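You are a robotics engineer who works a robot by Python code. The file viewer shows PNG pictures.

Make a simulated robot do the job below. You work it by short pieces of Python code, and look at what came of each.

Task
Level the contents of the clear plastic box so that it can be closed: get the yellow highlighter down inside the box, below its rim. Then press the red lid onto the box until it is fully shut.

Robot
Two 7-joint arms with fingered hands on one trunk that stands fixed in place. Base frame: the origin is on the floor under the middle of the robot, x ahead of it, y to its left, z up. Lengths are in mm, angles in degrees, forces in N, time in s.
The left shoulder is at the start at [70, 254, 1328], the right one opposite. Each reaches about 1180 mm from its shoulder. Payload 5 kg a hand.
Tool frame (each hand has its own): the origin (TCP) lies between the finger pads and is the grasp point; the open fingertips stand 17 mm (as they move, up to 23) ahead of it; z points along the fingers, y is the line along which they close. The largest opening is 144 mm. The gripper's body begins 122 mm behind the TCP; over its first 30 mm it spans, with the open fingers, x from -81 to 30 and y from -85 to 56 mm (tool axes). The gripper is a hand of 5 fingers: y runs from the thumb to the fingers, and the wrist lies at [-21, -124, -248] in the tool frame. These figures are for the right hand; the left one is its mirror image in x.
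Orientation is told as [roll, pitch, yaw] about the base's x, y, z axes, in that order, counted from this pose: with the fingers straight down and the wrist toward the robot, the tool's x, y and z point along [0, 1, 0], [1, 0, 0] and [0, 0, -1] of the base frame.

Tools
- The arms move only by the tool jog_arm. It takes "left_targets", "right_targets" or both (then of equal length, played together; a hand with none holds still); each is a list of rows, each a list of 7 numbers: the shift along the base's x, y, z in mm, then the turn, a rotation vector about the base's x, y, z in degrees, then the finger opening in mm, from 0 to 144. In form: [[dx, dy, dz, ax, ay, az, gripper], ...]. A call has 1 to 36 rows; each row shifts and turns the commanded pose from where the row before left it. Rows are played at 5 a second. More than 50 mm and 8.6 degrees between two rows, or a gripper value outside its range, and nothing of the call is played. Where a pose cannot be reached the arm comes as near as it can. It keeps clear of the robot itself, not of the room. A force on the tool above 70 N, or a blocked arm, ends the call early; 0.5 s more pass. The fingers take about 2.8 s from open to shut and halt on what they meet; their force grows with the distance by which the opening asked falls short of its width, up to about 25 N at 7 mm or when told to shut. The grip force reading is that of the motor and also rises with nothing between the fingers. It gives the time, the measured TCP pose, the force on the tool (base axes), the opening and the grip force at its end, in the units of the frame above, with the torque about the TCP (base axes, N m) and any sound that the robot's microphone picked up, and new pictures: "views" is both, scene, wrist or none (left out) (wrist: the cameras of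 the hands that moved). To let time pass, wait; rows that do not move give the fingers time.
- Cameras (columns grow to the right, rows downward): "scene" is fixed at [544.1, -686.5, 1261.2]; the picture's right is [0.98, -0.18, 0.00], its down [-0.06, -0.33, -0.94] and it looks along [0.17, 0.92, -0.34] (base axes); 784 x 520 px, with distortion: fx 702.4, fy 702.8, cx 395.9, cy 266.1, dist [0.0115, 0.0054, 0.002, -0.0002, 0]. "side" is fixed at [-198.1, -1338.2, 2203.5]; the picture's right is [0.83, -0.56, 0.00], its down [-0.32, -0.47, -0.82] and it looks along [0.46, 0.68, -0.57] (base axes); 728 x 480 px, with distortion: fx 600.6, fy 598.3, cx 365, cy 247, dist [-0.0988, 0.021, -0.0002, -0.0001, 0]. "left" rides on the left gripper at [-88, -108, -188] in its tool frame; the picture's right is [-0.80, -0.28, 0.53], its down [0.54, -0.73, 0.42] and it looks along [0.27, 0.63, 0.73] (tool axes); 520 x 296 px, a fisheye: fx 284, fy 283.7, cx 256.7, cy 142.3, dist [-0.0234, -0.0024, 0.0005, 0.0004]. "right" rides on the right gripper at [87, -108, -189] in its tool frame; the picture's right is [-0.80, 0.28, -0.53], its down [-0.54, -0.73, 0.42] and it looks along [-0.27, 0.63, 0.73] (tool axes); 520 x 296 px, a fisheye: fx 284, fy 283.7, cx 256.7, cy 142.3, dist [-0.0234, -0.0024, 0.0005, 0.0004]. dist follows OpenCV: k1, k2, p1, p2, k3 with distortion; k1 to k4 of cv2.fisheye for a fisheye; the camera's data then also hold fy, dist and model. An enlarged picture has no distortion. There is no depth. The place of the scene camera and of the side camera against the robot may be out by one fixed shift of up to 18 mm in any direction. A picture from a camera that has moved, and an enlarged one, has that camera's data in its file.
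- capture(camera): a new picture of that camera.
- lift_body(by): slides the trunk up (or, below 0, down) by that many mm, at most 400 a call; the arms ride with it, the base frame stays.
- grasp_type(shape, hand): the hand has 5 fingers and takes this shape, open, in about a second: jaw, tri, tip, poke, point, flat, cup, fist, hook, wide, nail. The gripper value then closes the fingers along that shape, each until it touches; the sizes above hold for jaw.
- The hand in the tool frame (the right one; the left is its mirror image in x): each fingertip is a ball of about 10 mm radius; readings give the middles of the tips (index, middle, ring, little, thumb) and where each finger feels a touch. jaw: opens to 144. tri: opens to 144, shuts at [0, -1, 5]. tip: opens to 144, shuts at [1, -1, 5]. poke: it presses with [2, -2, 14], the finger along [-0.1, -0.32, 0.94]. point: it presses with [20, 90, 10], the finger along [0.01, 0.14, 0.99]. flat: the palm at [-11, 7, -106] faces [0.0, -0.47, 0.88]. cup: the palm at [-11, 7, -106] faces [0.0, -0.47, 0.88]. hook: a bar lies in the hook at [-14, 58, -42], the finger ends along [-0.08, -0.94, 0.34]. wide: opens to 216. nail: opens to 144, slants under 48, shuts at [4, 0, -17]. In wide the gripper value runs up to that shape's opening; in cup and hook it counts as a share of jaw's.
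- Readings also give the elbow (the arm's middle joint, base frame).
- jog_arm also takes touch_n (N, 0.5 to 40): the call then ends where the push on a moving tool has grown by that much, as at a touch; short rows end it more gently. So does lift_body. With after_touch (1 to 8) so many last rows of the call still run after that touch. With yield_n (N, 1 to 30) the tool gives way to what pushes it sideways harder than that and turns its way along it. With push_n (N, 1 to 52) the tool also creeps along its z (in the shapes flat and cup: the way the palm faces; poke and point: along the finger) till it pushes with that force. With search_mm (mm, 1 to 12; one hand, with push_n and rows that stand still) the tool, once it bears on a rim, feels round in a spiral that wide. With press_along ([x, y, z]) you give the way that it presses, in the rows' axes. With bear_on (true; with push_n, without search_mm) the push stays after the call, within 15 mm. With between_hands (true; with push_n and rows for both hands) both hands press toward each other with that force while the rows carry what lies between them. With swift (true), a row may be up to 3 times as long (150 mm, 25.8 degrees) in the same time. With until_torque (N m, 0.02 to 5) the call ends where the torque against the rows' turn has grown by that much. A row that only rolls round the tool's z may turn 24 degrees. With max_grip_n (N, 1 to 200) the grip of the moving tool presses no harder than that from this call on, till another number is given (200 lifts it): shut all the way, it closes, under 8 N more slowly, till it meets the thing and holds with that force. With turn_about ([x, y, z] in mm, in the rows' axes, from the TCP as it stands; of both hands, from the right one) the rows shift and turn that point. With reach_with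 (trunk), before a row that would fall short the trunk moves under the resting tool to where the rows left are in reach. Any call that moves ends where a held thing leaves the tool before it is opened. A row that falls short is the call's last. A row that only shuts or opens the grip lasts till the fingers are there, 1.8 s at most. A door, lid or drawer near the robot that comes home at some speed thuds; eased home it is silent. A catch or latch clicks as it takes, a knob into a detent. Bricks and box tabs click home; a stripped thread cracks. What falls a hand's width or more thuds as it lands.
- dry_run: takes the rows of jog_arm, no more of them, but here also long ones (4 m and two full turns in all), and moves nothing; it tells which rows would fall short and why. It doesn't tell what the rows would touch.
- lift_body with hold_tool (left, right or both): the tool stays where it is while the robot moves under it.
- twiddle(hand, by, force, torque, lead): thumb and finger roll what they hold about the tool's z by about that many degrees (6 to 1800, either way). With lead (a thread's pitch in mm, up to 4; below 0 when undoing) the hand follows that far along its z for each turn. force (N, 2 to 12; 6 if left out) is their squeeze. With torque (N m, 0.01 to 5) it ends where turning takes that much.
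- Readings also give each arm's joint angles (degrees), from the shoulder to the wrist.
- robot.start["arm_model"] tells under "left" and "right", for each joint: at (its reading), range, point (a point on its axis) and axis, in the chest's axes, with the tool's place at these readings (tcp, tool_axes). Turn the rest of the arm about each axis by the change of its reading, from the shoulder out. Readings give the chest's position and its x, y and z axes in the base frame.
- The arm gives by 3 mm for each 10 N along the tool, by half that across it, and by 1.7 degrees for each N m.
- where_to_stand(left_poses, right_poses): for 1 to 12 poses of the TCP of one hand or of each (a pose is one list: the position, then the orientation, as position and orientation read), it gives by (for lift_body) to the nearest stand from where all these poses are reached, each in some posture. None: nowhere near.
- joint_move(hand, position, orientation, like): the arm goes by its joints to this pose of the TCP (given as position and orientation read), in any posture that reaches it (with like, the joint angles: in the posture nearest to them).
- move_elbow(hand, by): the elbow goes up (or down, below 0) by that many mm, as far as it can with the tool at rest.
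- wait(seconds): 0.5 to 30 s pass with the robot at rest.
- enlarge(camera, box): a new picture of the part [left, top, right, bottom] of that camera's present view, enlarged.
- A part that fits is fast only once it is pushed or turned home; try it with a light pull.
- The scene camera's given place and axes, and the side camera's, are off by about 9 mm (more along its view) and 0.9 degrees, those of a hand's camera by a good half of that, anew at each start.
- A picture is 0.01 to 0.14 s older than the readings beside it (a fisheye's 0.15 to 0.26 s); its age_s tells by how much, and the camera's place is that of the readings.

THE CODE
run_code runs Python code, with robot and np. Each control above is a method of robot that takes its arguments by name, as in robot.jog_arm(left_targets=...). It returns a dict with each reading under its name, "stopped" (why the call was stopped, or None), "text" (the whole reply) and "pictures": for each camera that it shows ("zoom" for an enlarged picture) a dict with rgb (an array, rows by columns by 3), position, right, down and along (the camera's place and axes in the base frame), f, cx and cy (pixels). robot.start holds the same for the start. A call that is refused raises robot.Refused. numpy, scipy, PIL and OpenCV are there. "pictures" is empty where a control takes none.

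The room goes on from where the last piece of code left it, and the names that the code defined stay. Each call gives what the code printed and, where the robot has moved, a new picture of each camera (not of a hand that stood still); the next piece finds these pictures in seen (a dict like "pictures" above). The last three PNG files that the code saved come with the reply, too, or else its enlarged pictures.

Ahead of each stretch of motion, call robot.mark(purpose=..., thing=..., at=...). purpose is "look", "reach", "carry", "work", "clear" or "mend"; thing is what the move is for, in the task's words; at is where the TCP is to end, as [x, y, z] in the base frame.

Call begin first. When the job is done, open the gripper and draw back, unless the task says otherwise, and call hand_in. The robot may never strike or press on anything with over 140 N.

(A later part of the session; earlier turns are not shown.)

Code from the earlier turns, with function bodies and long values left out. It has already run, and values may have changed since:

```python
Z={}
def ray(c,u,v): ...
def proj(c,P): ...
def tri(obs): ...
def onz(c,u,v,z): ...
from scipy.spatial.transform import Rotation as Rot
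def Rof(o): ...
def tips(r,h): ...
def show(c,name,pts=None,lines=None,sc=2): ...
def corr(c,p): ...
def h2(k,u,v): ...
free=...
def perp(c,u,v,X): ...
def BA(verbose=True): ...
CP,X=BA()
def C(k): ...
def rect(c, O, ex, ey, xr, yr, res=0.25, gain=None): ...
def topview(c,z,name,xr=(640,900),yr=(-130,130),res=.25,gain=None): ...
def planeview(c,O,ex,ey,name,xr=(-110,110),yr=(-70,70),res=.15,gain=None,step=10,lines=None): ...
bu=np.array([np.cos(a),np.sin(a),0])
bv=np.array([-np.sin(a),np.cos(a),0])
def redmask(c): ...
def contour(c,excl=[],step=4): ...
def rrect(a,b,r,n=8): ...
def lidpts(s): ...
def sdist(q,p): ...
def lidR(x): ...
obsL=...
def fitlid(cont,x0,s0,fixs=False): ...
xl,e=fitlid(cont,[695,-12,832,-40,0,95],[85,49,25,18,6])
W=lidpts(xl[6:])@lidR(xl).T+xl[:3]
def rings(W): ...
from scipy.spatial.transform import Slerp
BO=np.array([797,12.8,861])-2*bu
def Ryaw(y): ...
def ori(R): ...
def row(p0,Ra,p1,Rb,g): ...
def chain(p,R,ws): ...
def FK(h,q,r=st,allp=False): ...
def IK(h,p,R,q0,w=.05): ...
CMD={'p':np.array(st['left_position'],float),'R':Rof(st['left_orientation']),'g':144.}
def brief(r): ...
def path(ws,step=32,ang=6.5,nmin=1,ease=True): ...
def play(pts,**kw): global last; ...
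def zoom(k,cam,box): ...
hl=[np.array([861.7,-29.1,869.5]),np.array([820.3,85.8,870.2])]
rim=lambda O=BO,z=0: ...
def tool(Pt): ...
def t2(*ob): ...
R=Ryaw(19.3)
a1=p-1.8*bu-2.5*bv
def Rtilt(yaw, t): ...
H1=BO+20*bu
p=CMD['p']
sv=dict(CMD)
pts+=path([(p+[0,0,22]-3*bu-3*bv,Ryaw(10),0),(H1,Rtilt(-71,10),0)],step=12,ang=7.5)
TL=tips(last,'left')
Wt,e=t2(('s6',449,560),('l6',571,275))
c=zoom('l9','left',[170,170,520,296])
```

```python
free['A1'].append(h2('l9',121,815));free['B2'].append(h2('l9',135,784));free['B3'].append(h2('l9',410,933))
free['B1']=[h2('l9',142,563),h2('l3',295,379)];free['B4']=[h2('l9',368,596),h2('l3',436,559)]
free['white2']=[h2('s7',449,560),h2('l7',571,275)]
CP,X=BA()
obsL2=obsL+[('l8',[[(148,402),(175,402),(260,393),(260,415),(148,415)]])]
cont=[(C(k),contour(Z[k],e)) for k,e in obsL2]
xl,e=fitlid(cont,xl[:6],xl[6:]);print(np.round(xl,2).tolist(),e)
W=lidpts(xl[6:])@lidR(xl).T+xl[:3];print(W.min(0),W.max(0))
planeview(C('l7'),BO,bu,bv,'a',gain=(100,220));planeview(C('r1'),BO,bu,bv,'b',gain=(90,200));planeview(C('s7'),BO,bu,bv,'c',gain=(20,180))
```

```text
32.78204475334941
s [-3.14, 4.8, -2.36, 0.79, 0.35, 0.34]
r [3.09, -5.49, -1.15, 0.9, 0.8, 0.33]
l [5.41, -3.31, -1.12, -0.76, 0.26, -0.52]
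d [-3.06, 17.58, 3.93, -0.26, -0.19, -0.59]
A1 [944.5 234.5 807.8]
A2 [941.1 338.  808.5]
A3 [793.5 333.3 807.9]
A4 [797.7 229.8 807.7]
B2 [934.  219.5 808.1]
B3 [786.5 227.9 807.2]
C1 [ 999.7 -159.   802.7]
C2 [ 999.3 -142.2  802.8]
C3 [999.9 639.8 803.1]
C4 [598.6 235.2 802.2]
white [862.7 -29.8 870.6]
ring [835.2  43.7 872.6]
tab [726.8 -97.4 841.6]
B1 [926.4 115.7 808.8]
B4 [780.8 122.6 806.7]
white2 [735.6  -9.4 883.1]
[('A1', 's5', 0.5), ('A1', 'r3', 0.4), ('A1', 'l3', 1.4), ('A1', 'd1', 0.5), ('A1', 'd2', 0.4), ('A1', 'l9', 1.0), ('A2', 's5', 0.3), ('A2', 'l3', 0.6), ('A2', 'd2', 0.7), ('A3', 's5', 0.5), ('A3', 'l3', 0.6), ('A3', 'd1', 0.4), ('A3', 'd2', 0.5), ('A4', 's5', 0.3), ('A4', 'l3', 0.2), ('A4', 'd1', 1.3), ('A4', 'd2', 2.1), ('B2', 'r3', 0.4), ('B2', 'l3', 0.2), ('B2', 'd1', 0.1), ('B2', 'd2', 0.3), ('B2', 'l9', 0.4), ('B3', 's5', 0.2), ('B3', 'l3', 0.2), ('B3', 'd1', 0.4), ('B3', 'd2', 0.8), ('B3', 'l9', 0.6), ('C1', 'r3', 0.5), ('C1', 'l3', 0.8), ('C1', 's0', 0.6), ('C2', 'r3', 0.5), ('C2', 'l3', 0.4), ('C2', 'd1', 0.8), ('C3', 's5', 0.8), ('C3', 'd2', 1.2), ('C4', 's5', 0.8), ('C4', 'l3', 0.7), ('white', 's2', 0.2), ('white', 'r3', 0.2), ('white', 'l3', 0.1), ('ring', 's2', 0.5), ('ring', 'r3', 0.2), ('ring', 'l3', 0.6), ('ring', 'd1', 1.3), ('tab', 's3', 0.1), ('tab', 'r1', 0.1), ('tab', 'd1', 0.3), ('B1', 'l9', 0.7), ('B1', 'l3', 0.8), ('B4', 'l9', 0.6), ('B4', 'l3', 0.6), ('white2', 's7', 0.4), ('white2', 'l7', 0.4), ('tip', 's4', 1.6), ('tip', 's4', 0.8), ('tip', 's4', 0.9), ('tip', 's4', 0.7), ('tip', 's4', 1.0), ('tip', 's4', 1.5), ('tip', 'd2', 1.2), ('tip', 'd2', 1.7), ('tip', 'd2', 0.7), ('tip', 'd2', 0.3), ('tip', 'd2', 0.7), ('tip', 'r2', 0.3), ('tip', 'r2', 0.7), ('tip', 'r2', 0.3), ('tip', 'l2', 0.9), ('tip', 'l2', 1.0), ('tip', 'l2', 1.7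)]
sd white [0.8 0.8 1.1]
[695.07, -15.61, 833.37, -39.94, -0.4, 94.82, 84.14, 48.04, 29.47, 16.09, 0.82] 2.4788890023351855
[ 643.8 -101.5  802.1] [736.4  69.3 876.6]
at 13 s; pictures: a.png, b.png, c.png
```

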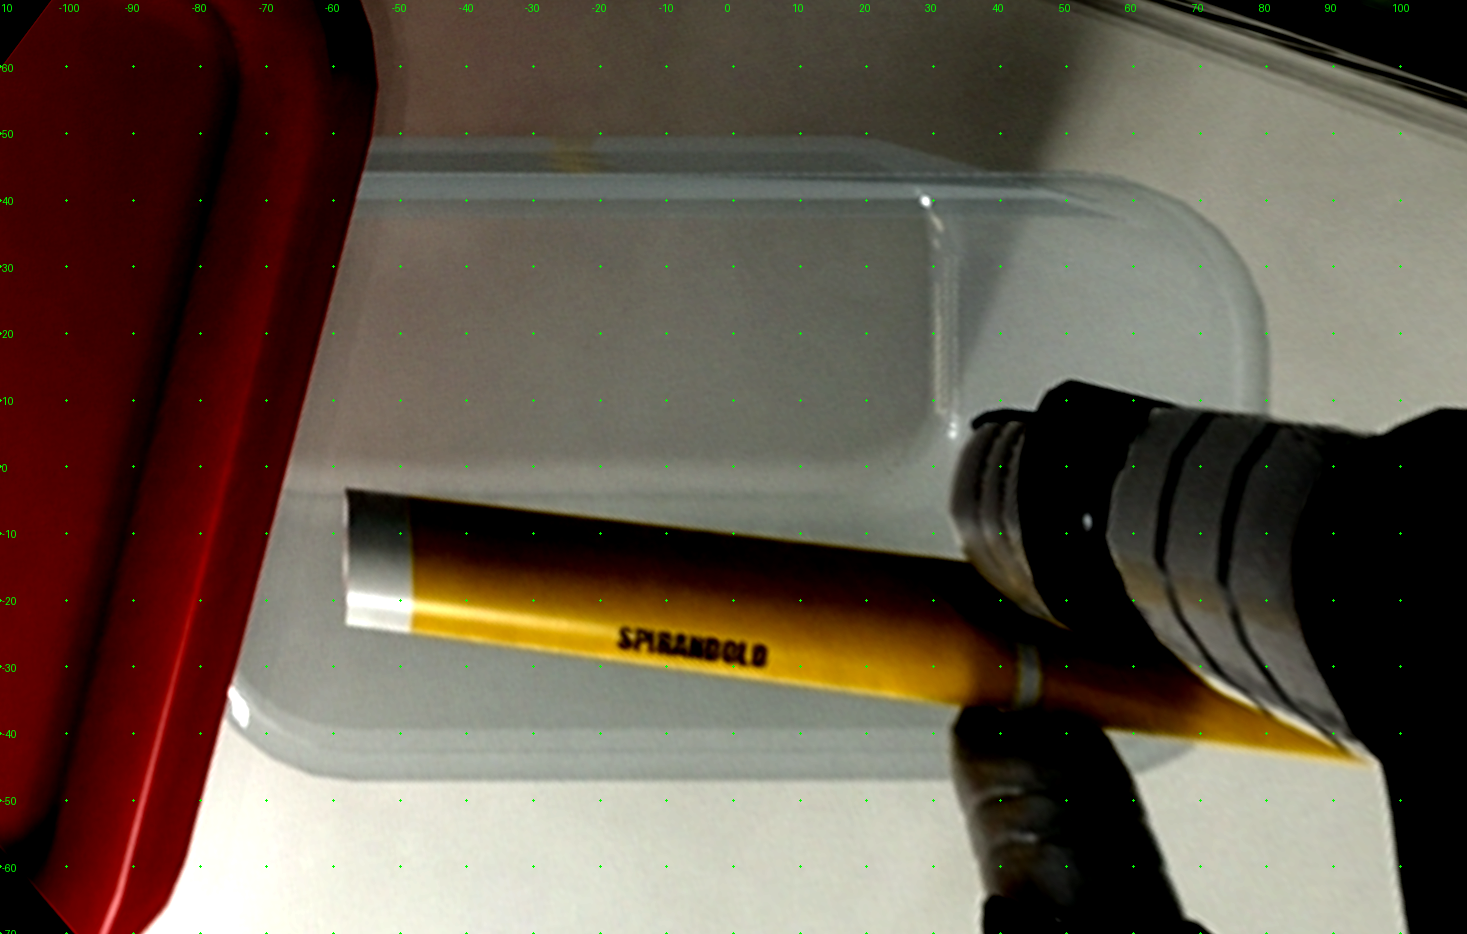

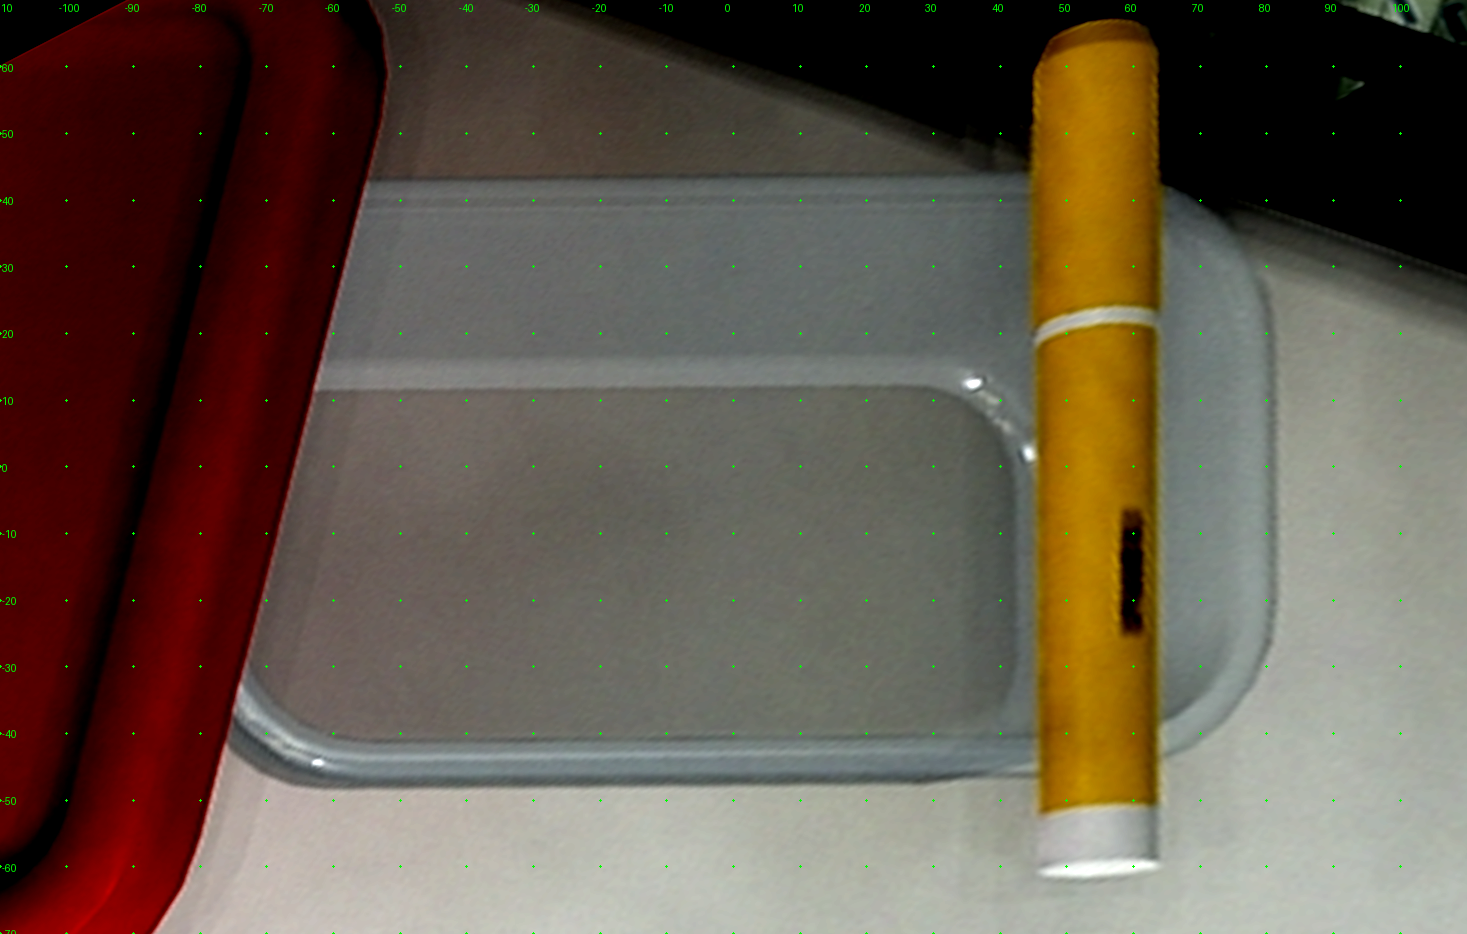

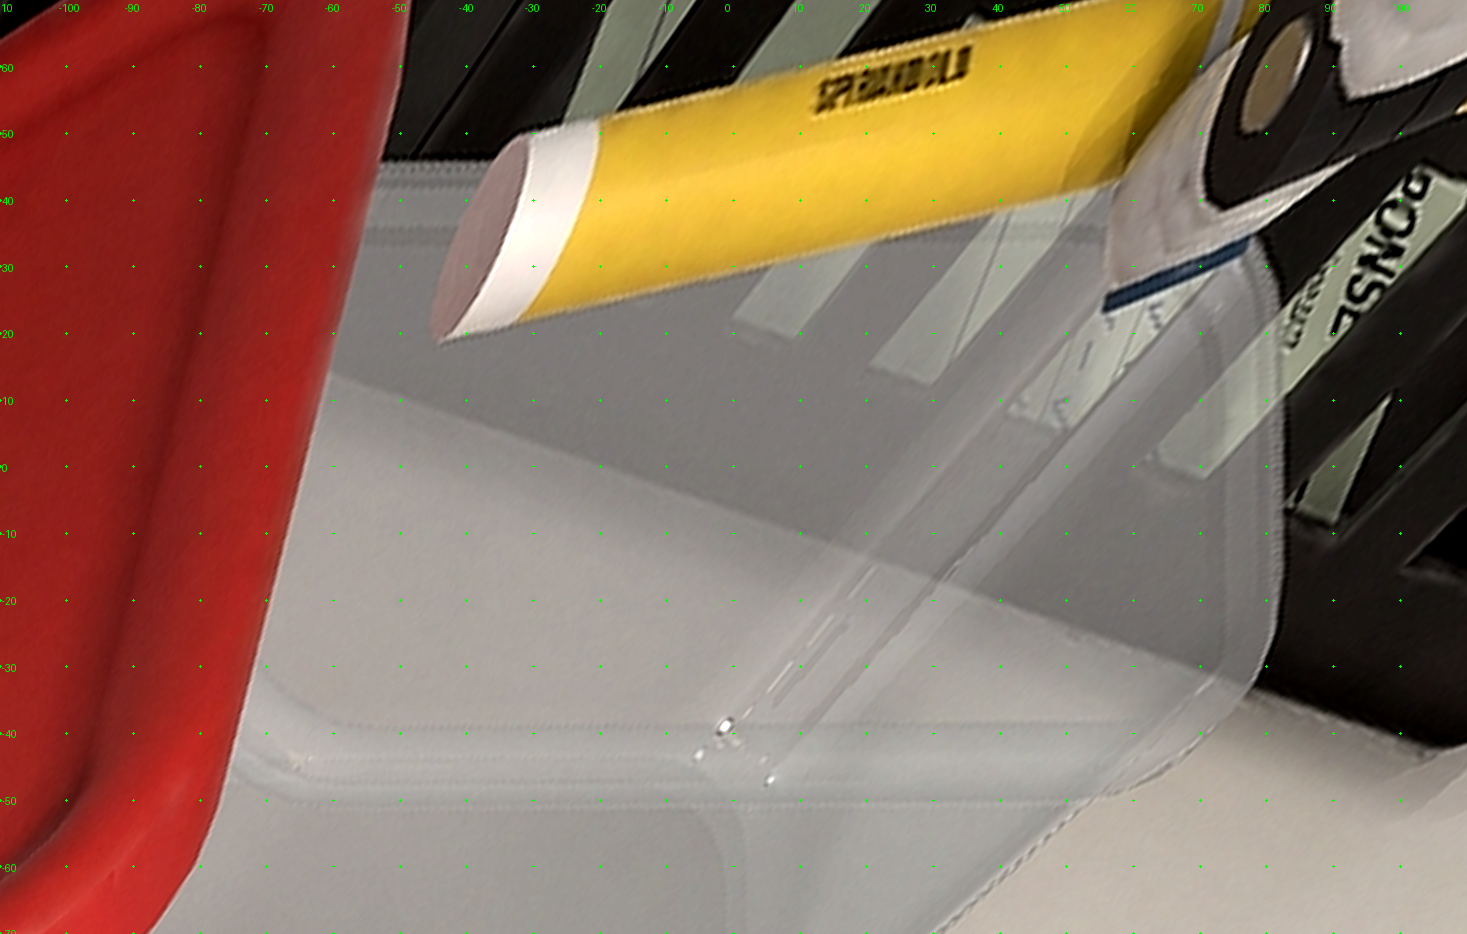

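```python
BO=BO+0.7*bu-1.2*bv
def B(u,v,z): p=BO+u*bu+v*bv;p[2]=z;return p
off=CMD['p']-np.array(last['left_position']);print(off)
robot.mark(purpose='carry',thing='yellow highlighter',at=[float(x) for x in B(9.5,-.7,862)])
pts=path([(B(22,-.7,883)+off,Rtilt(-71,22),0),(B(12,-.7,867)+off,Rtilt(-71,30.5),0),(B(9.5,-.7,862)+off,Rtilt(-71,32),0)],step=8,ang=4)
r=play(pts)
TL=tips(last,'left')
show(zoom('s6','scene',[420,310,600,470]),'a',TL,[rim(BO)])
show(zoom('l6','left',[200,100,420,296]),'c',TL,[rim(BO)])
```

```text
[ 0.2  1.  -0.6]
8 rows
time_s: 14.7
left_position: [805.6, 15.1, 863.1]
left_orientation: [31.8, 0.0, -71.0]
left_wrist_force: [0.2, -0.2, -1.1]
left_moment: [-0.01, 0.0, 0.02]
left_grip_width: 18.0
left_gripper_force: 9.3
left_shape: tip
left_fingertips: [[-2.5, 15.6, 5.3], [12.3, -3.0, -83.6], [36.3, -5.7, -93.0], [52.9, -8.3, -101.3], [-1.4, -16.3, 3.0]]
left_touch: [[-2.1, 9.0, 7.0], -, -, -, [-1.1, -8.3, 5.6]]
left_joint angles: [45.0, 26.7, -58.6, 97.3, 33.8, -55.7, -22.2]
left_elbow: [387.9, 439.4, 1031.2]
right_position: [795.3, -253.0, 1117.7]
right_orientation: [0.2, 0.1, 0.0]
right_wrist_force: [-0.2, 0.2, 0.0]
right_moment: [0.02, 0.02, -0.03]
right_grip_width: 143.6
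right_gripper_force: 0.1
right_shape: jaw
right_fingertips: [[8.7, 80.9, 4.6], [-15.9, 81.8, 6.1], [-39.5, 83.1, -0.6], [-61.0, 79.8, -26.1], [-0.6, -83.3, 2.8]]
right_joint angles: [74.0, 49.4, -63.4, 106.7, -125.6, 83.5, -128.7]
right_elbow: [389.0, -587.1, 1250.7]
left joints allow a turn about the tool's z of: [190.0, -90.0]
trunk travel left (down, up): [-425.0, 515.0]
chest position: [7.8, -2.1, 1325.8]
chest axes: [[1.0, 0.0, -0.006], [0.0, 1.0, 0.001], [0.006, -0.001, 1.0]]
at 15 s; pictures: scene, left, side, a.png, c.png
```

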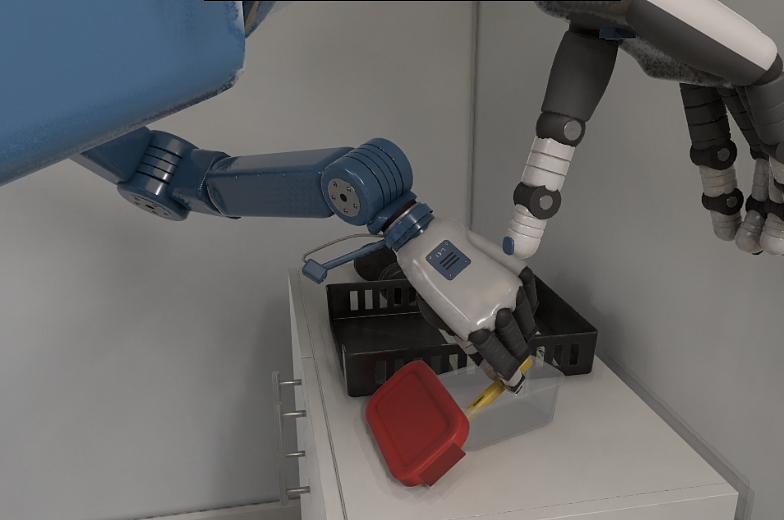

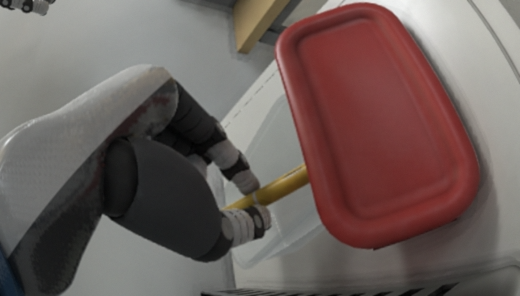

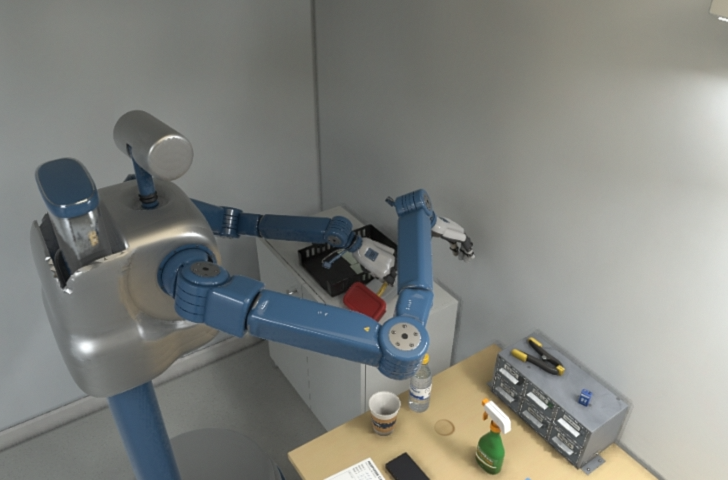

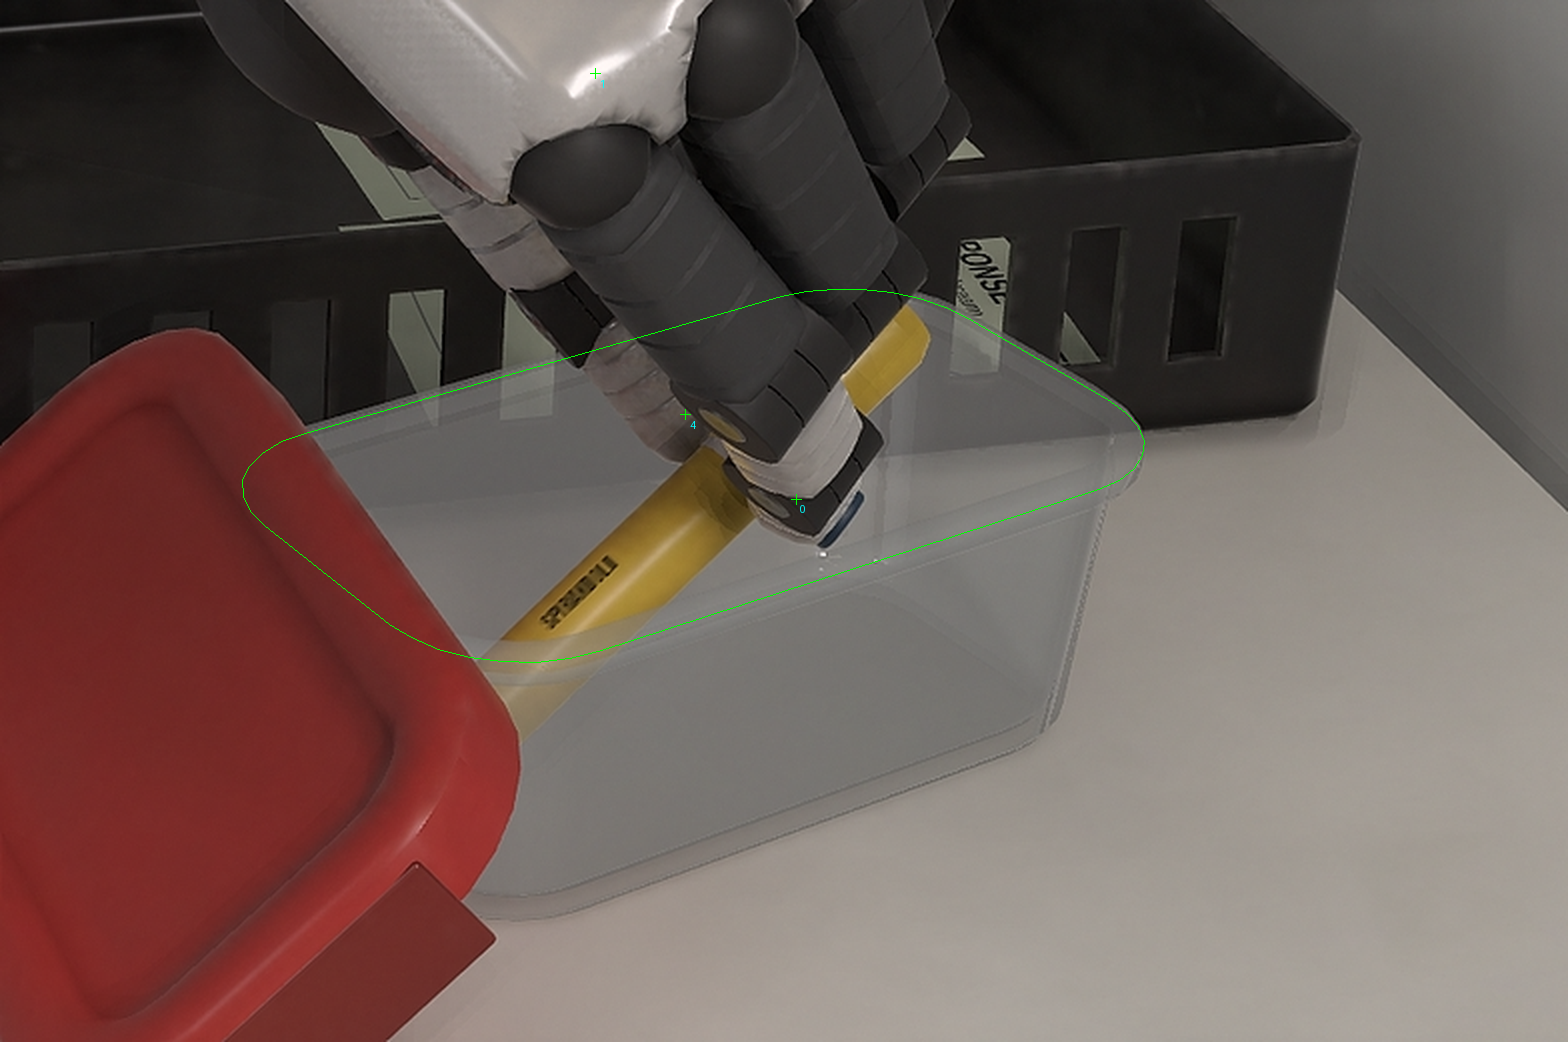

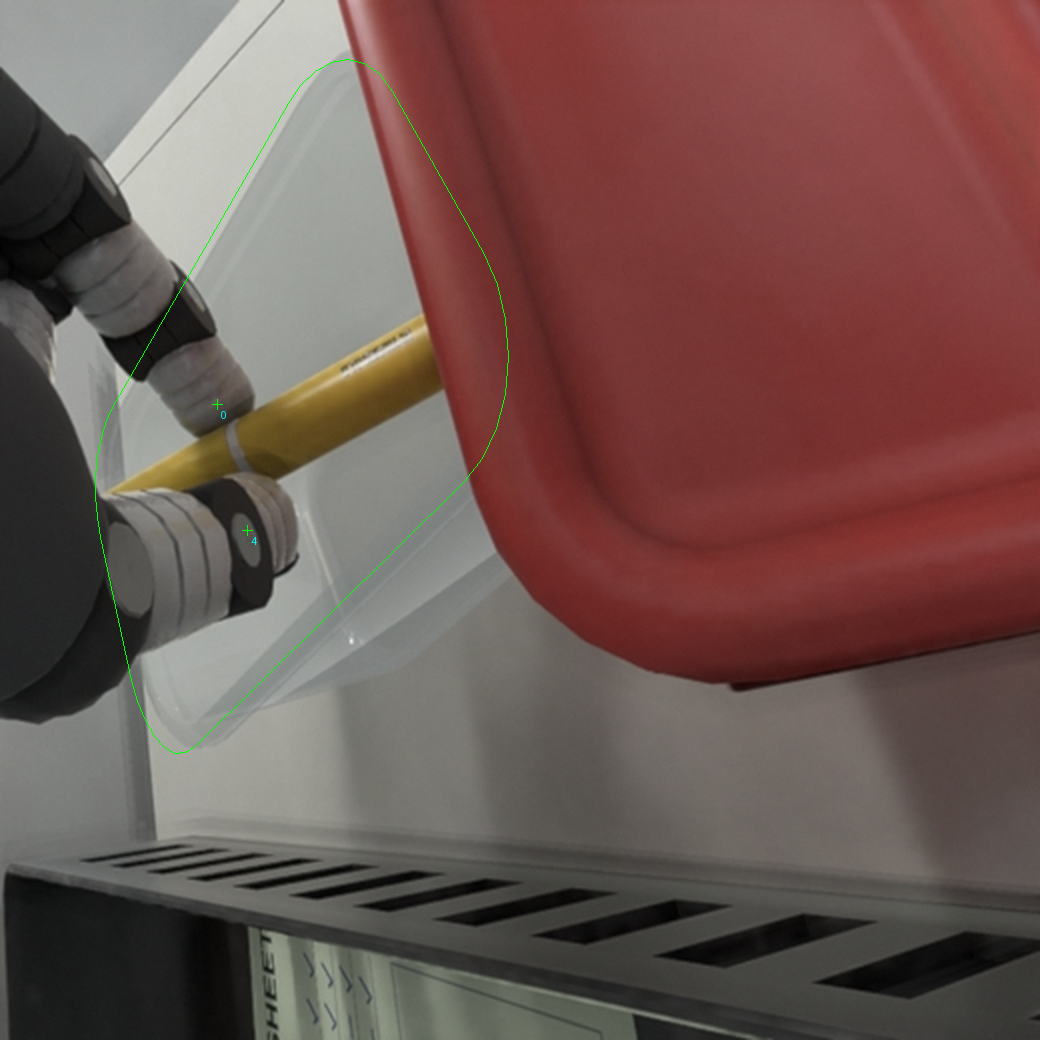

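```python
Z['s10']=Z['s6'];Z['l10']=Z['l6']
p=CMD['p'].copy();R=CMD['R']
robot.mark(purpose='clear',thing='yellow highlighter',at=[float(x) for x in B(-30,0,935)])
pts=[(p,R,25),(p,R,25)]
sv=dict(CMD);CMD.update(g=25)
pts+=path([(p+[0,0,22]-6*bu,R,30),(B(-32,0,937),Rtilt(-75,35),110)],step=22)
CMD.update(sv)
r=play(pts)
robot.mark(purpose='reach',thing='red lid',at=[float(x) for x in xl[:3]])
r=robot.grasp_type(shape='wide',hand='left');last=r;CMD['g']=216.;print(r['left_fingertips'],r['left_grip_width'],r['left_position'])
TL=tips(last,'left')
show(zoom('s6','scene',[350,240,620,500]),'a',TL,[rim(BO)])
show(zoom('r6','right',[0,90,130,280]),'c',TL,[rim(BO)])
```

```text
8 rows
time_s: 17.6
left_position: [766.4, 2.7, 937.6]
left_orientation: [34.8, 2.4, -74.5]
left_wrist_force: [0.6, 0.6, 1.0]
left_moment: [-0.01, 0.0, 0.04]
left_grip_width: 64.1
left_gripper_force: 0.1
left_shape: tip
left_fingertips: [[0.0, 44.1, 6.2], [11.8, -4.9, -66.4], [35.8, -10.1, -79.4], [52.0, -12.5, -88.2], [0.0, -44.8, 3.6]]
left_joint angles: [48.2, 27.9, -58.9, 107.6, 33.8, -64.9, -21.2]
left_elbow: [400.7, 446.4, 1055.2]
right_position: [795.4, -252.9, 1117.6]
right_orientation: [0.2, 0.1, 0.0]
right_wrist_force: [-1.0, 0.3, 0.0]
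right_moment: [-0.01, 0.03, 0.01]
right_grip_width: 143.6
right_gripper_force: 0.1
right_shape: jaw
right_fingertips: [[8.7, 80.9, 4.6], [-15.9, 81.8, 6.1], [-39.5, 83.1, -0.6], [-61.0, 79.8, -26.1], [-0.6, -83.3, 2.8]]
right_joint angles: [74.0, 49.4, -63.4, 106.6, -125.6, 83.5, -128.7]
right_elbow: [389.0, -587.1, 1250.7]
left joints allow a turn about the tool's z of: [200.0, -110.0]
trunk travel left (down, up): [-425.0, 515.0]
chest position: [7.8, -2.1, 1325.8]
chest axes: [[1.0, 0.0, -0.0059], [0.0, 1.0, 0.001], [0.0059, -0.001, 1.0]]
[[-9.4, 116.9, -24.1], [15.0, 113.8, -20.3], [39.8, 111.5, -24.3], [66.3, 103.2, -44.5], [-0.4, -118.3, -20.5]] 213.8 [767.7, 2.0, 939.8]
at 19 s; pictures: scene, left, side, a.png, c.png
```

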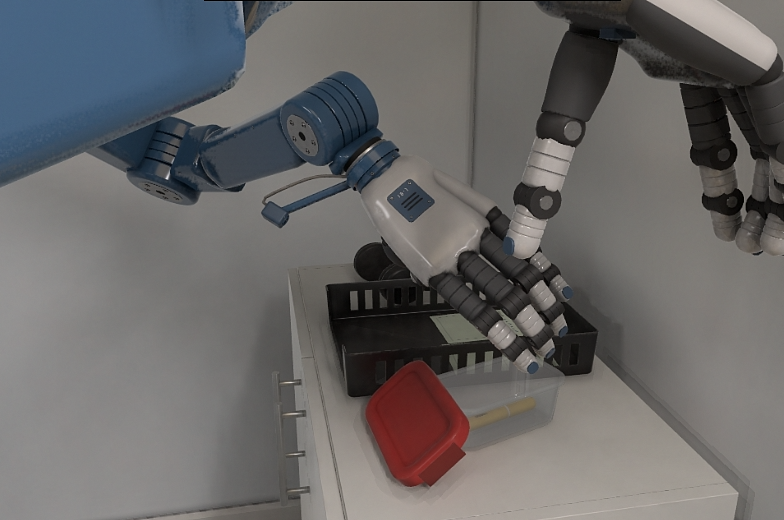

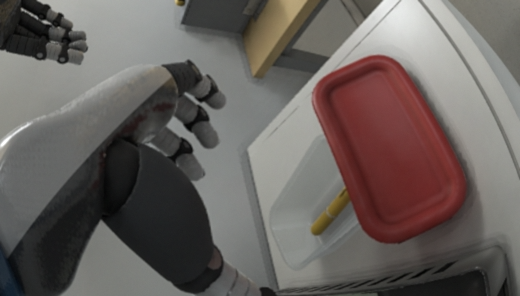

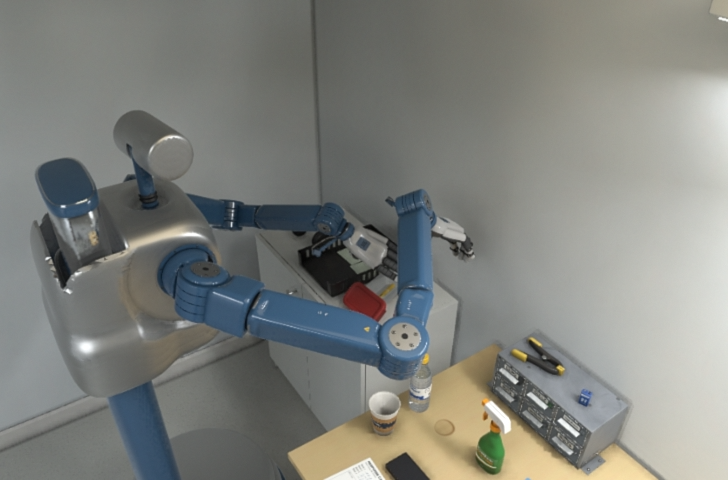

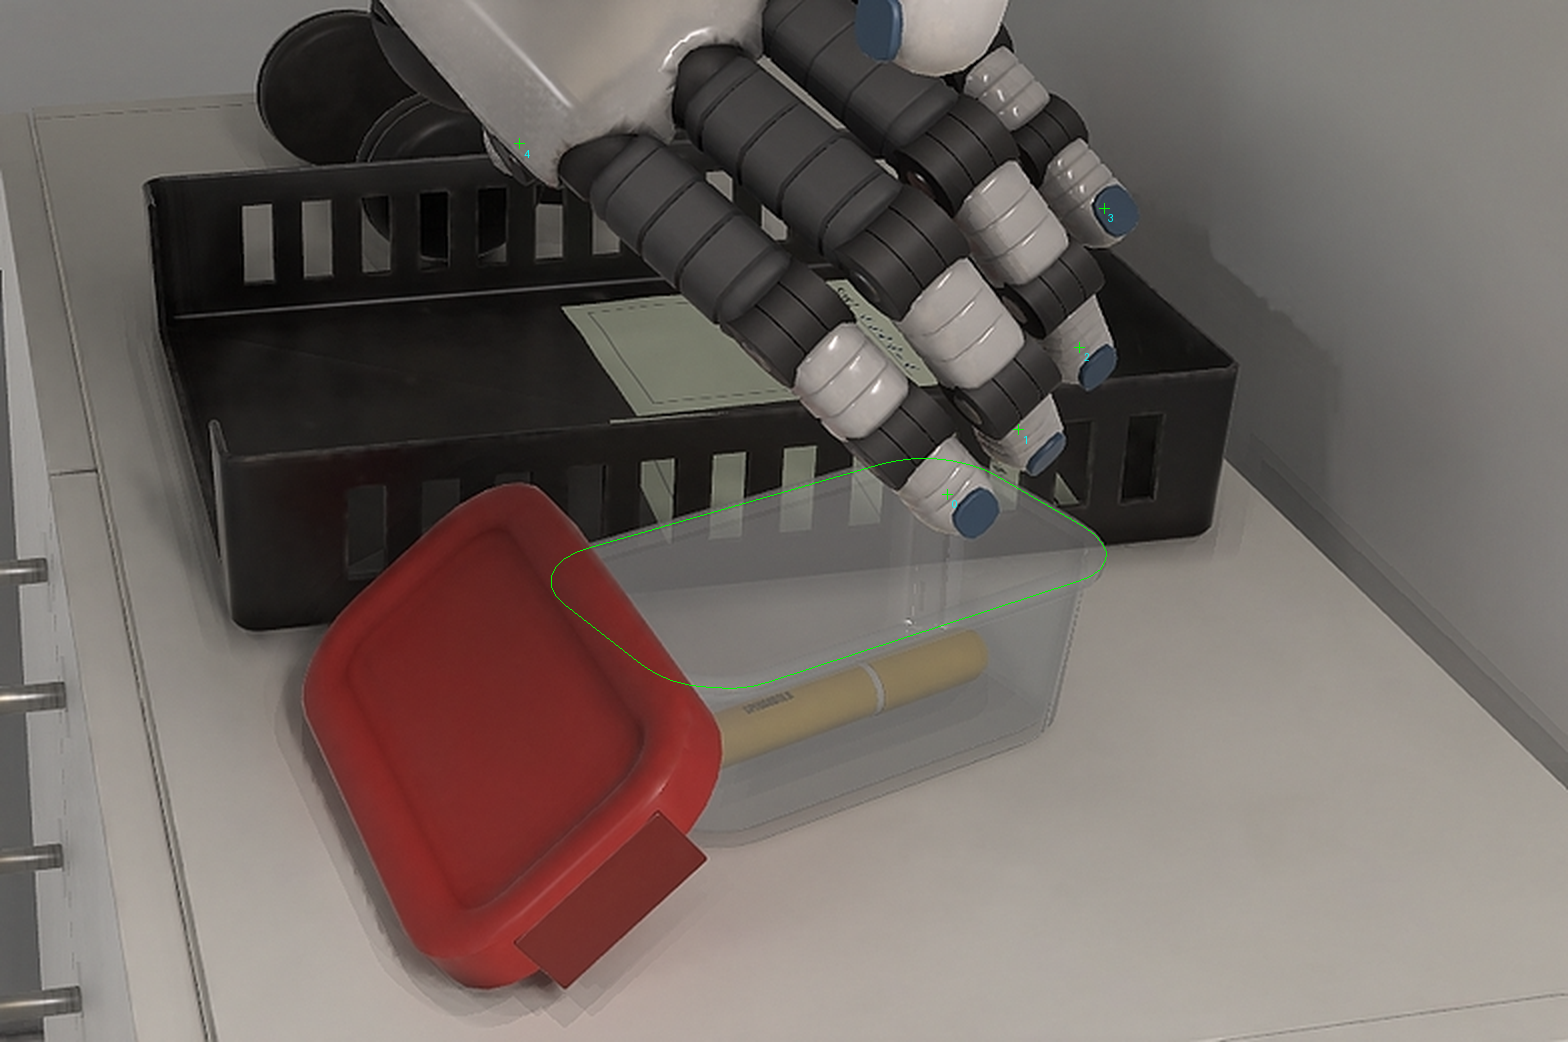

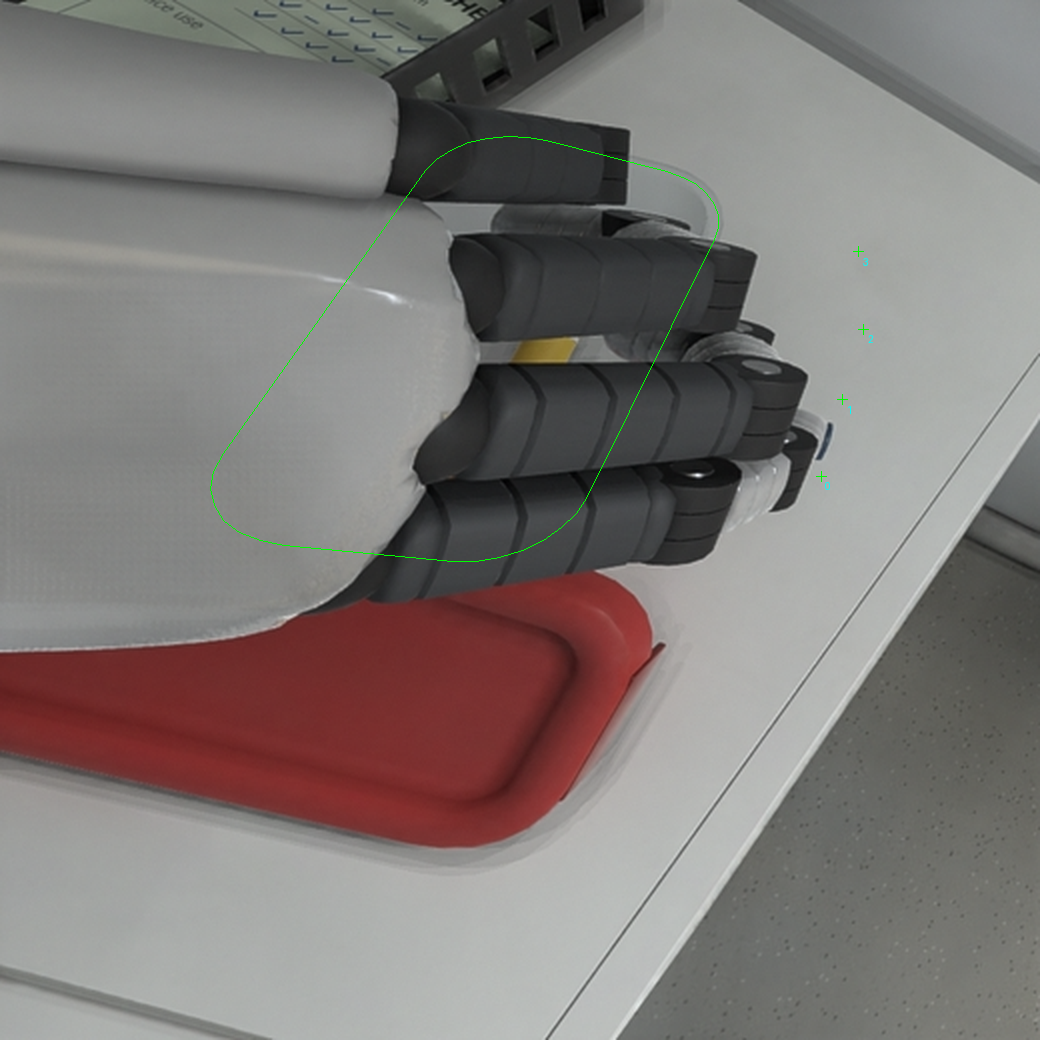

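```python
LR=lidR(xl);LC=np.array([694.3,-15.3,833.]);n=LR[:,2];LS=np.array([84.4,48.3,29.4,16,2.])
RLl=np.stack([-LR[:,1],-LR[:,0],-LR[:,2]],1)
robot.mark(purpose='reach',thing='red lid',at=[float(x) for x in LC])
mid=Slerp([0,1],Rot.from_matrix([CMD['R'],RLl]))(.7).as_matrix()
pts=path([(np.array([700,-14,915.]),mid,196),(np.array([668,-18,885.]),RLl,188),(LC+n*42,RLl,186)],step=25)
r=play(pts)
TL=tips(last,'left')
W=lidpts(LS)@LR.T+LC
print('tips in lid frame',((TL-LC)@LR))
show(zoom('s6','scene',[310,280,520,500]),'a',TL,rings(W))
show(zoom('l6','left',[170,30,450,296]),'c',TL,rings(W))
```

```text
7 rows
time_s: 20.8
left_position: [666.7, -17.5, 865.7]
left_orientation: [39.8, 0.6, -85.1]
left_wrist_force: [0.4, -0.8, -0.4]
left_moment: [0.02, 0.01, 0.03]
left_grip_width: 190.9
left_gripper_force: 3.2
left_shape: wide
left_fingertips: [[-8.0, 103.5, -12.1], [15.0, 105.8, -10.7], [39.5, 105.0, -14.8], [62.1, 100.5, -41.9], [-0.3, -104.3, -10.1]]
left_joint angles: [37.6, 33.3, -63.7, 117.0, 25.0, -54.4, -24.6]
left_elbow: [330.0, 484.4, 1012.3]
right_position: [794.6, -252.9, 1118.6]
right_orientation: [0.2, 0.1, 0.0]
right_wrist_force: [0.0, 0.4, 0.0]
right_moment: [0.01, 0.02, 0.0]
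right_grip_width: 143.6
right_gripper_force: 0.2
right_shape: jaw
right_fingertips: [[8.7, 80.9, 4.6], [-15.9, 81.8, 6.1], [-39.5, 83.1, -0.6], [-61.0, 79.8, -26.1], [-0.6, -83.3, 2.8]]
right_joint angles: [74.0, 49.3, -63.4, 106.6, -125.6, 83.4, -128.7]
right_elbow: [389.0, -587.1, 1250.7]
left joints allow a turn about the tool's z of: [230.0, -80.0]
trunk travel left (down, up): [-425.0, 515.0]
chest position: [6.3, -0.5, 1327.2]
chest axes: [[1.0, 0.0, -0.0055], [0.0, 1.0, 0.0009], [0.0055, -0.0009, 1.0]]
tips in lid frame [[-103.2    8.3   54.6]
 [-105.5  -14.7   53.1]
 [-104.7  -39.2   57.2]
 [-100.4  -61.8   84.2]
 [ 104.6    0.4   53.3]]
at 21 s; pictures: scene, left, side, a.png, c.png
```

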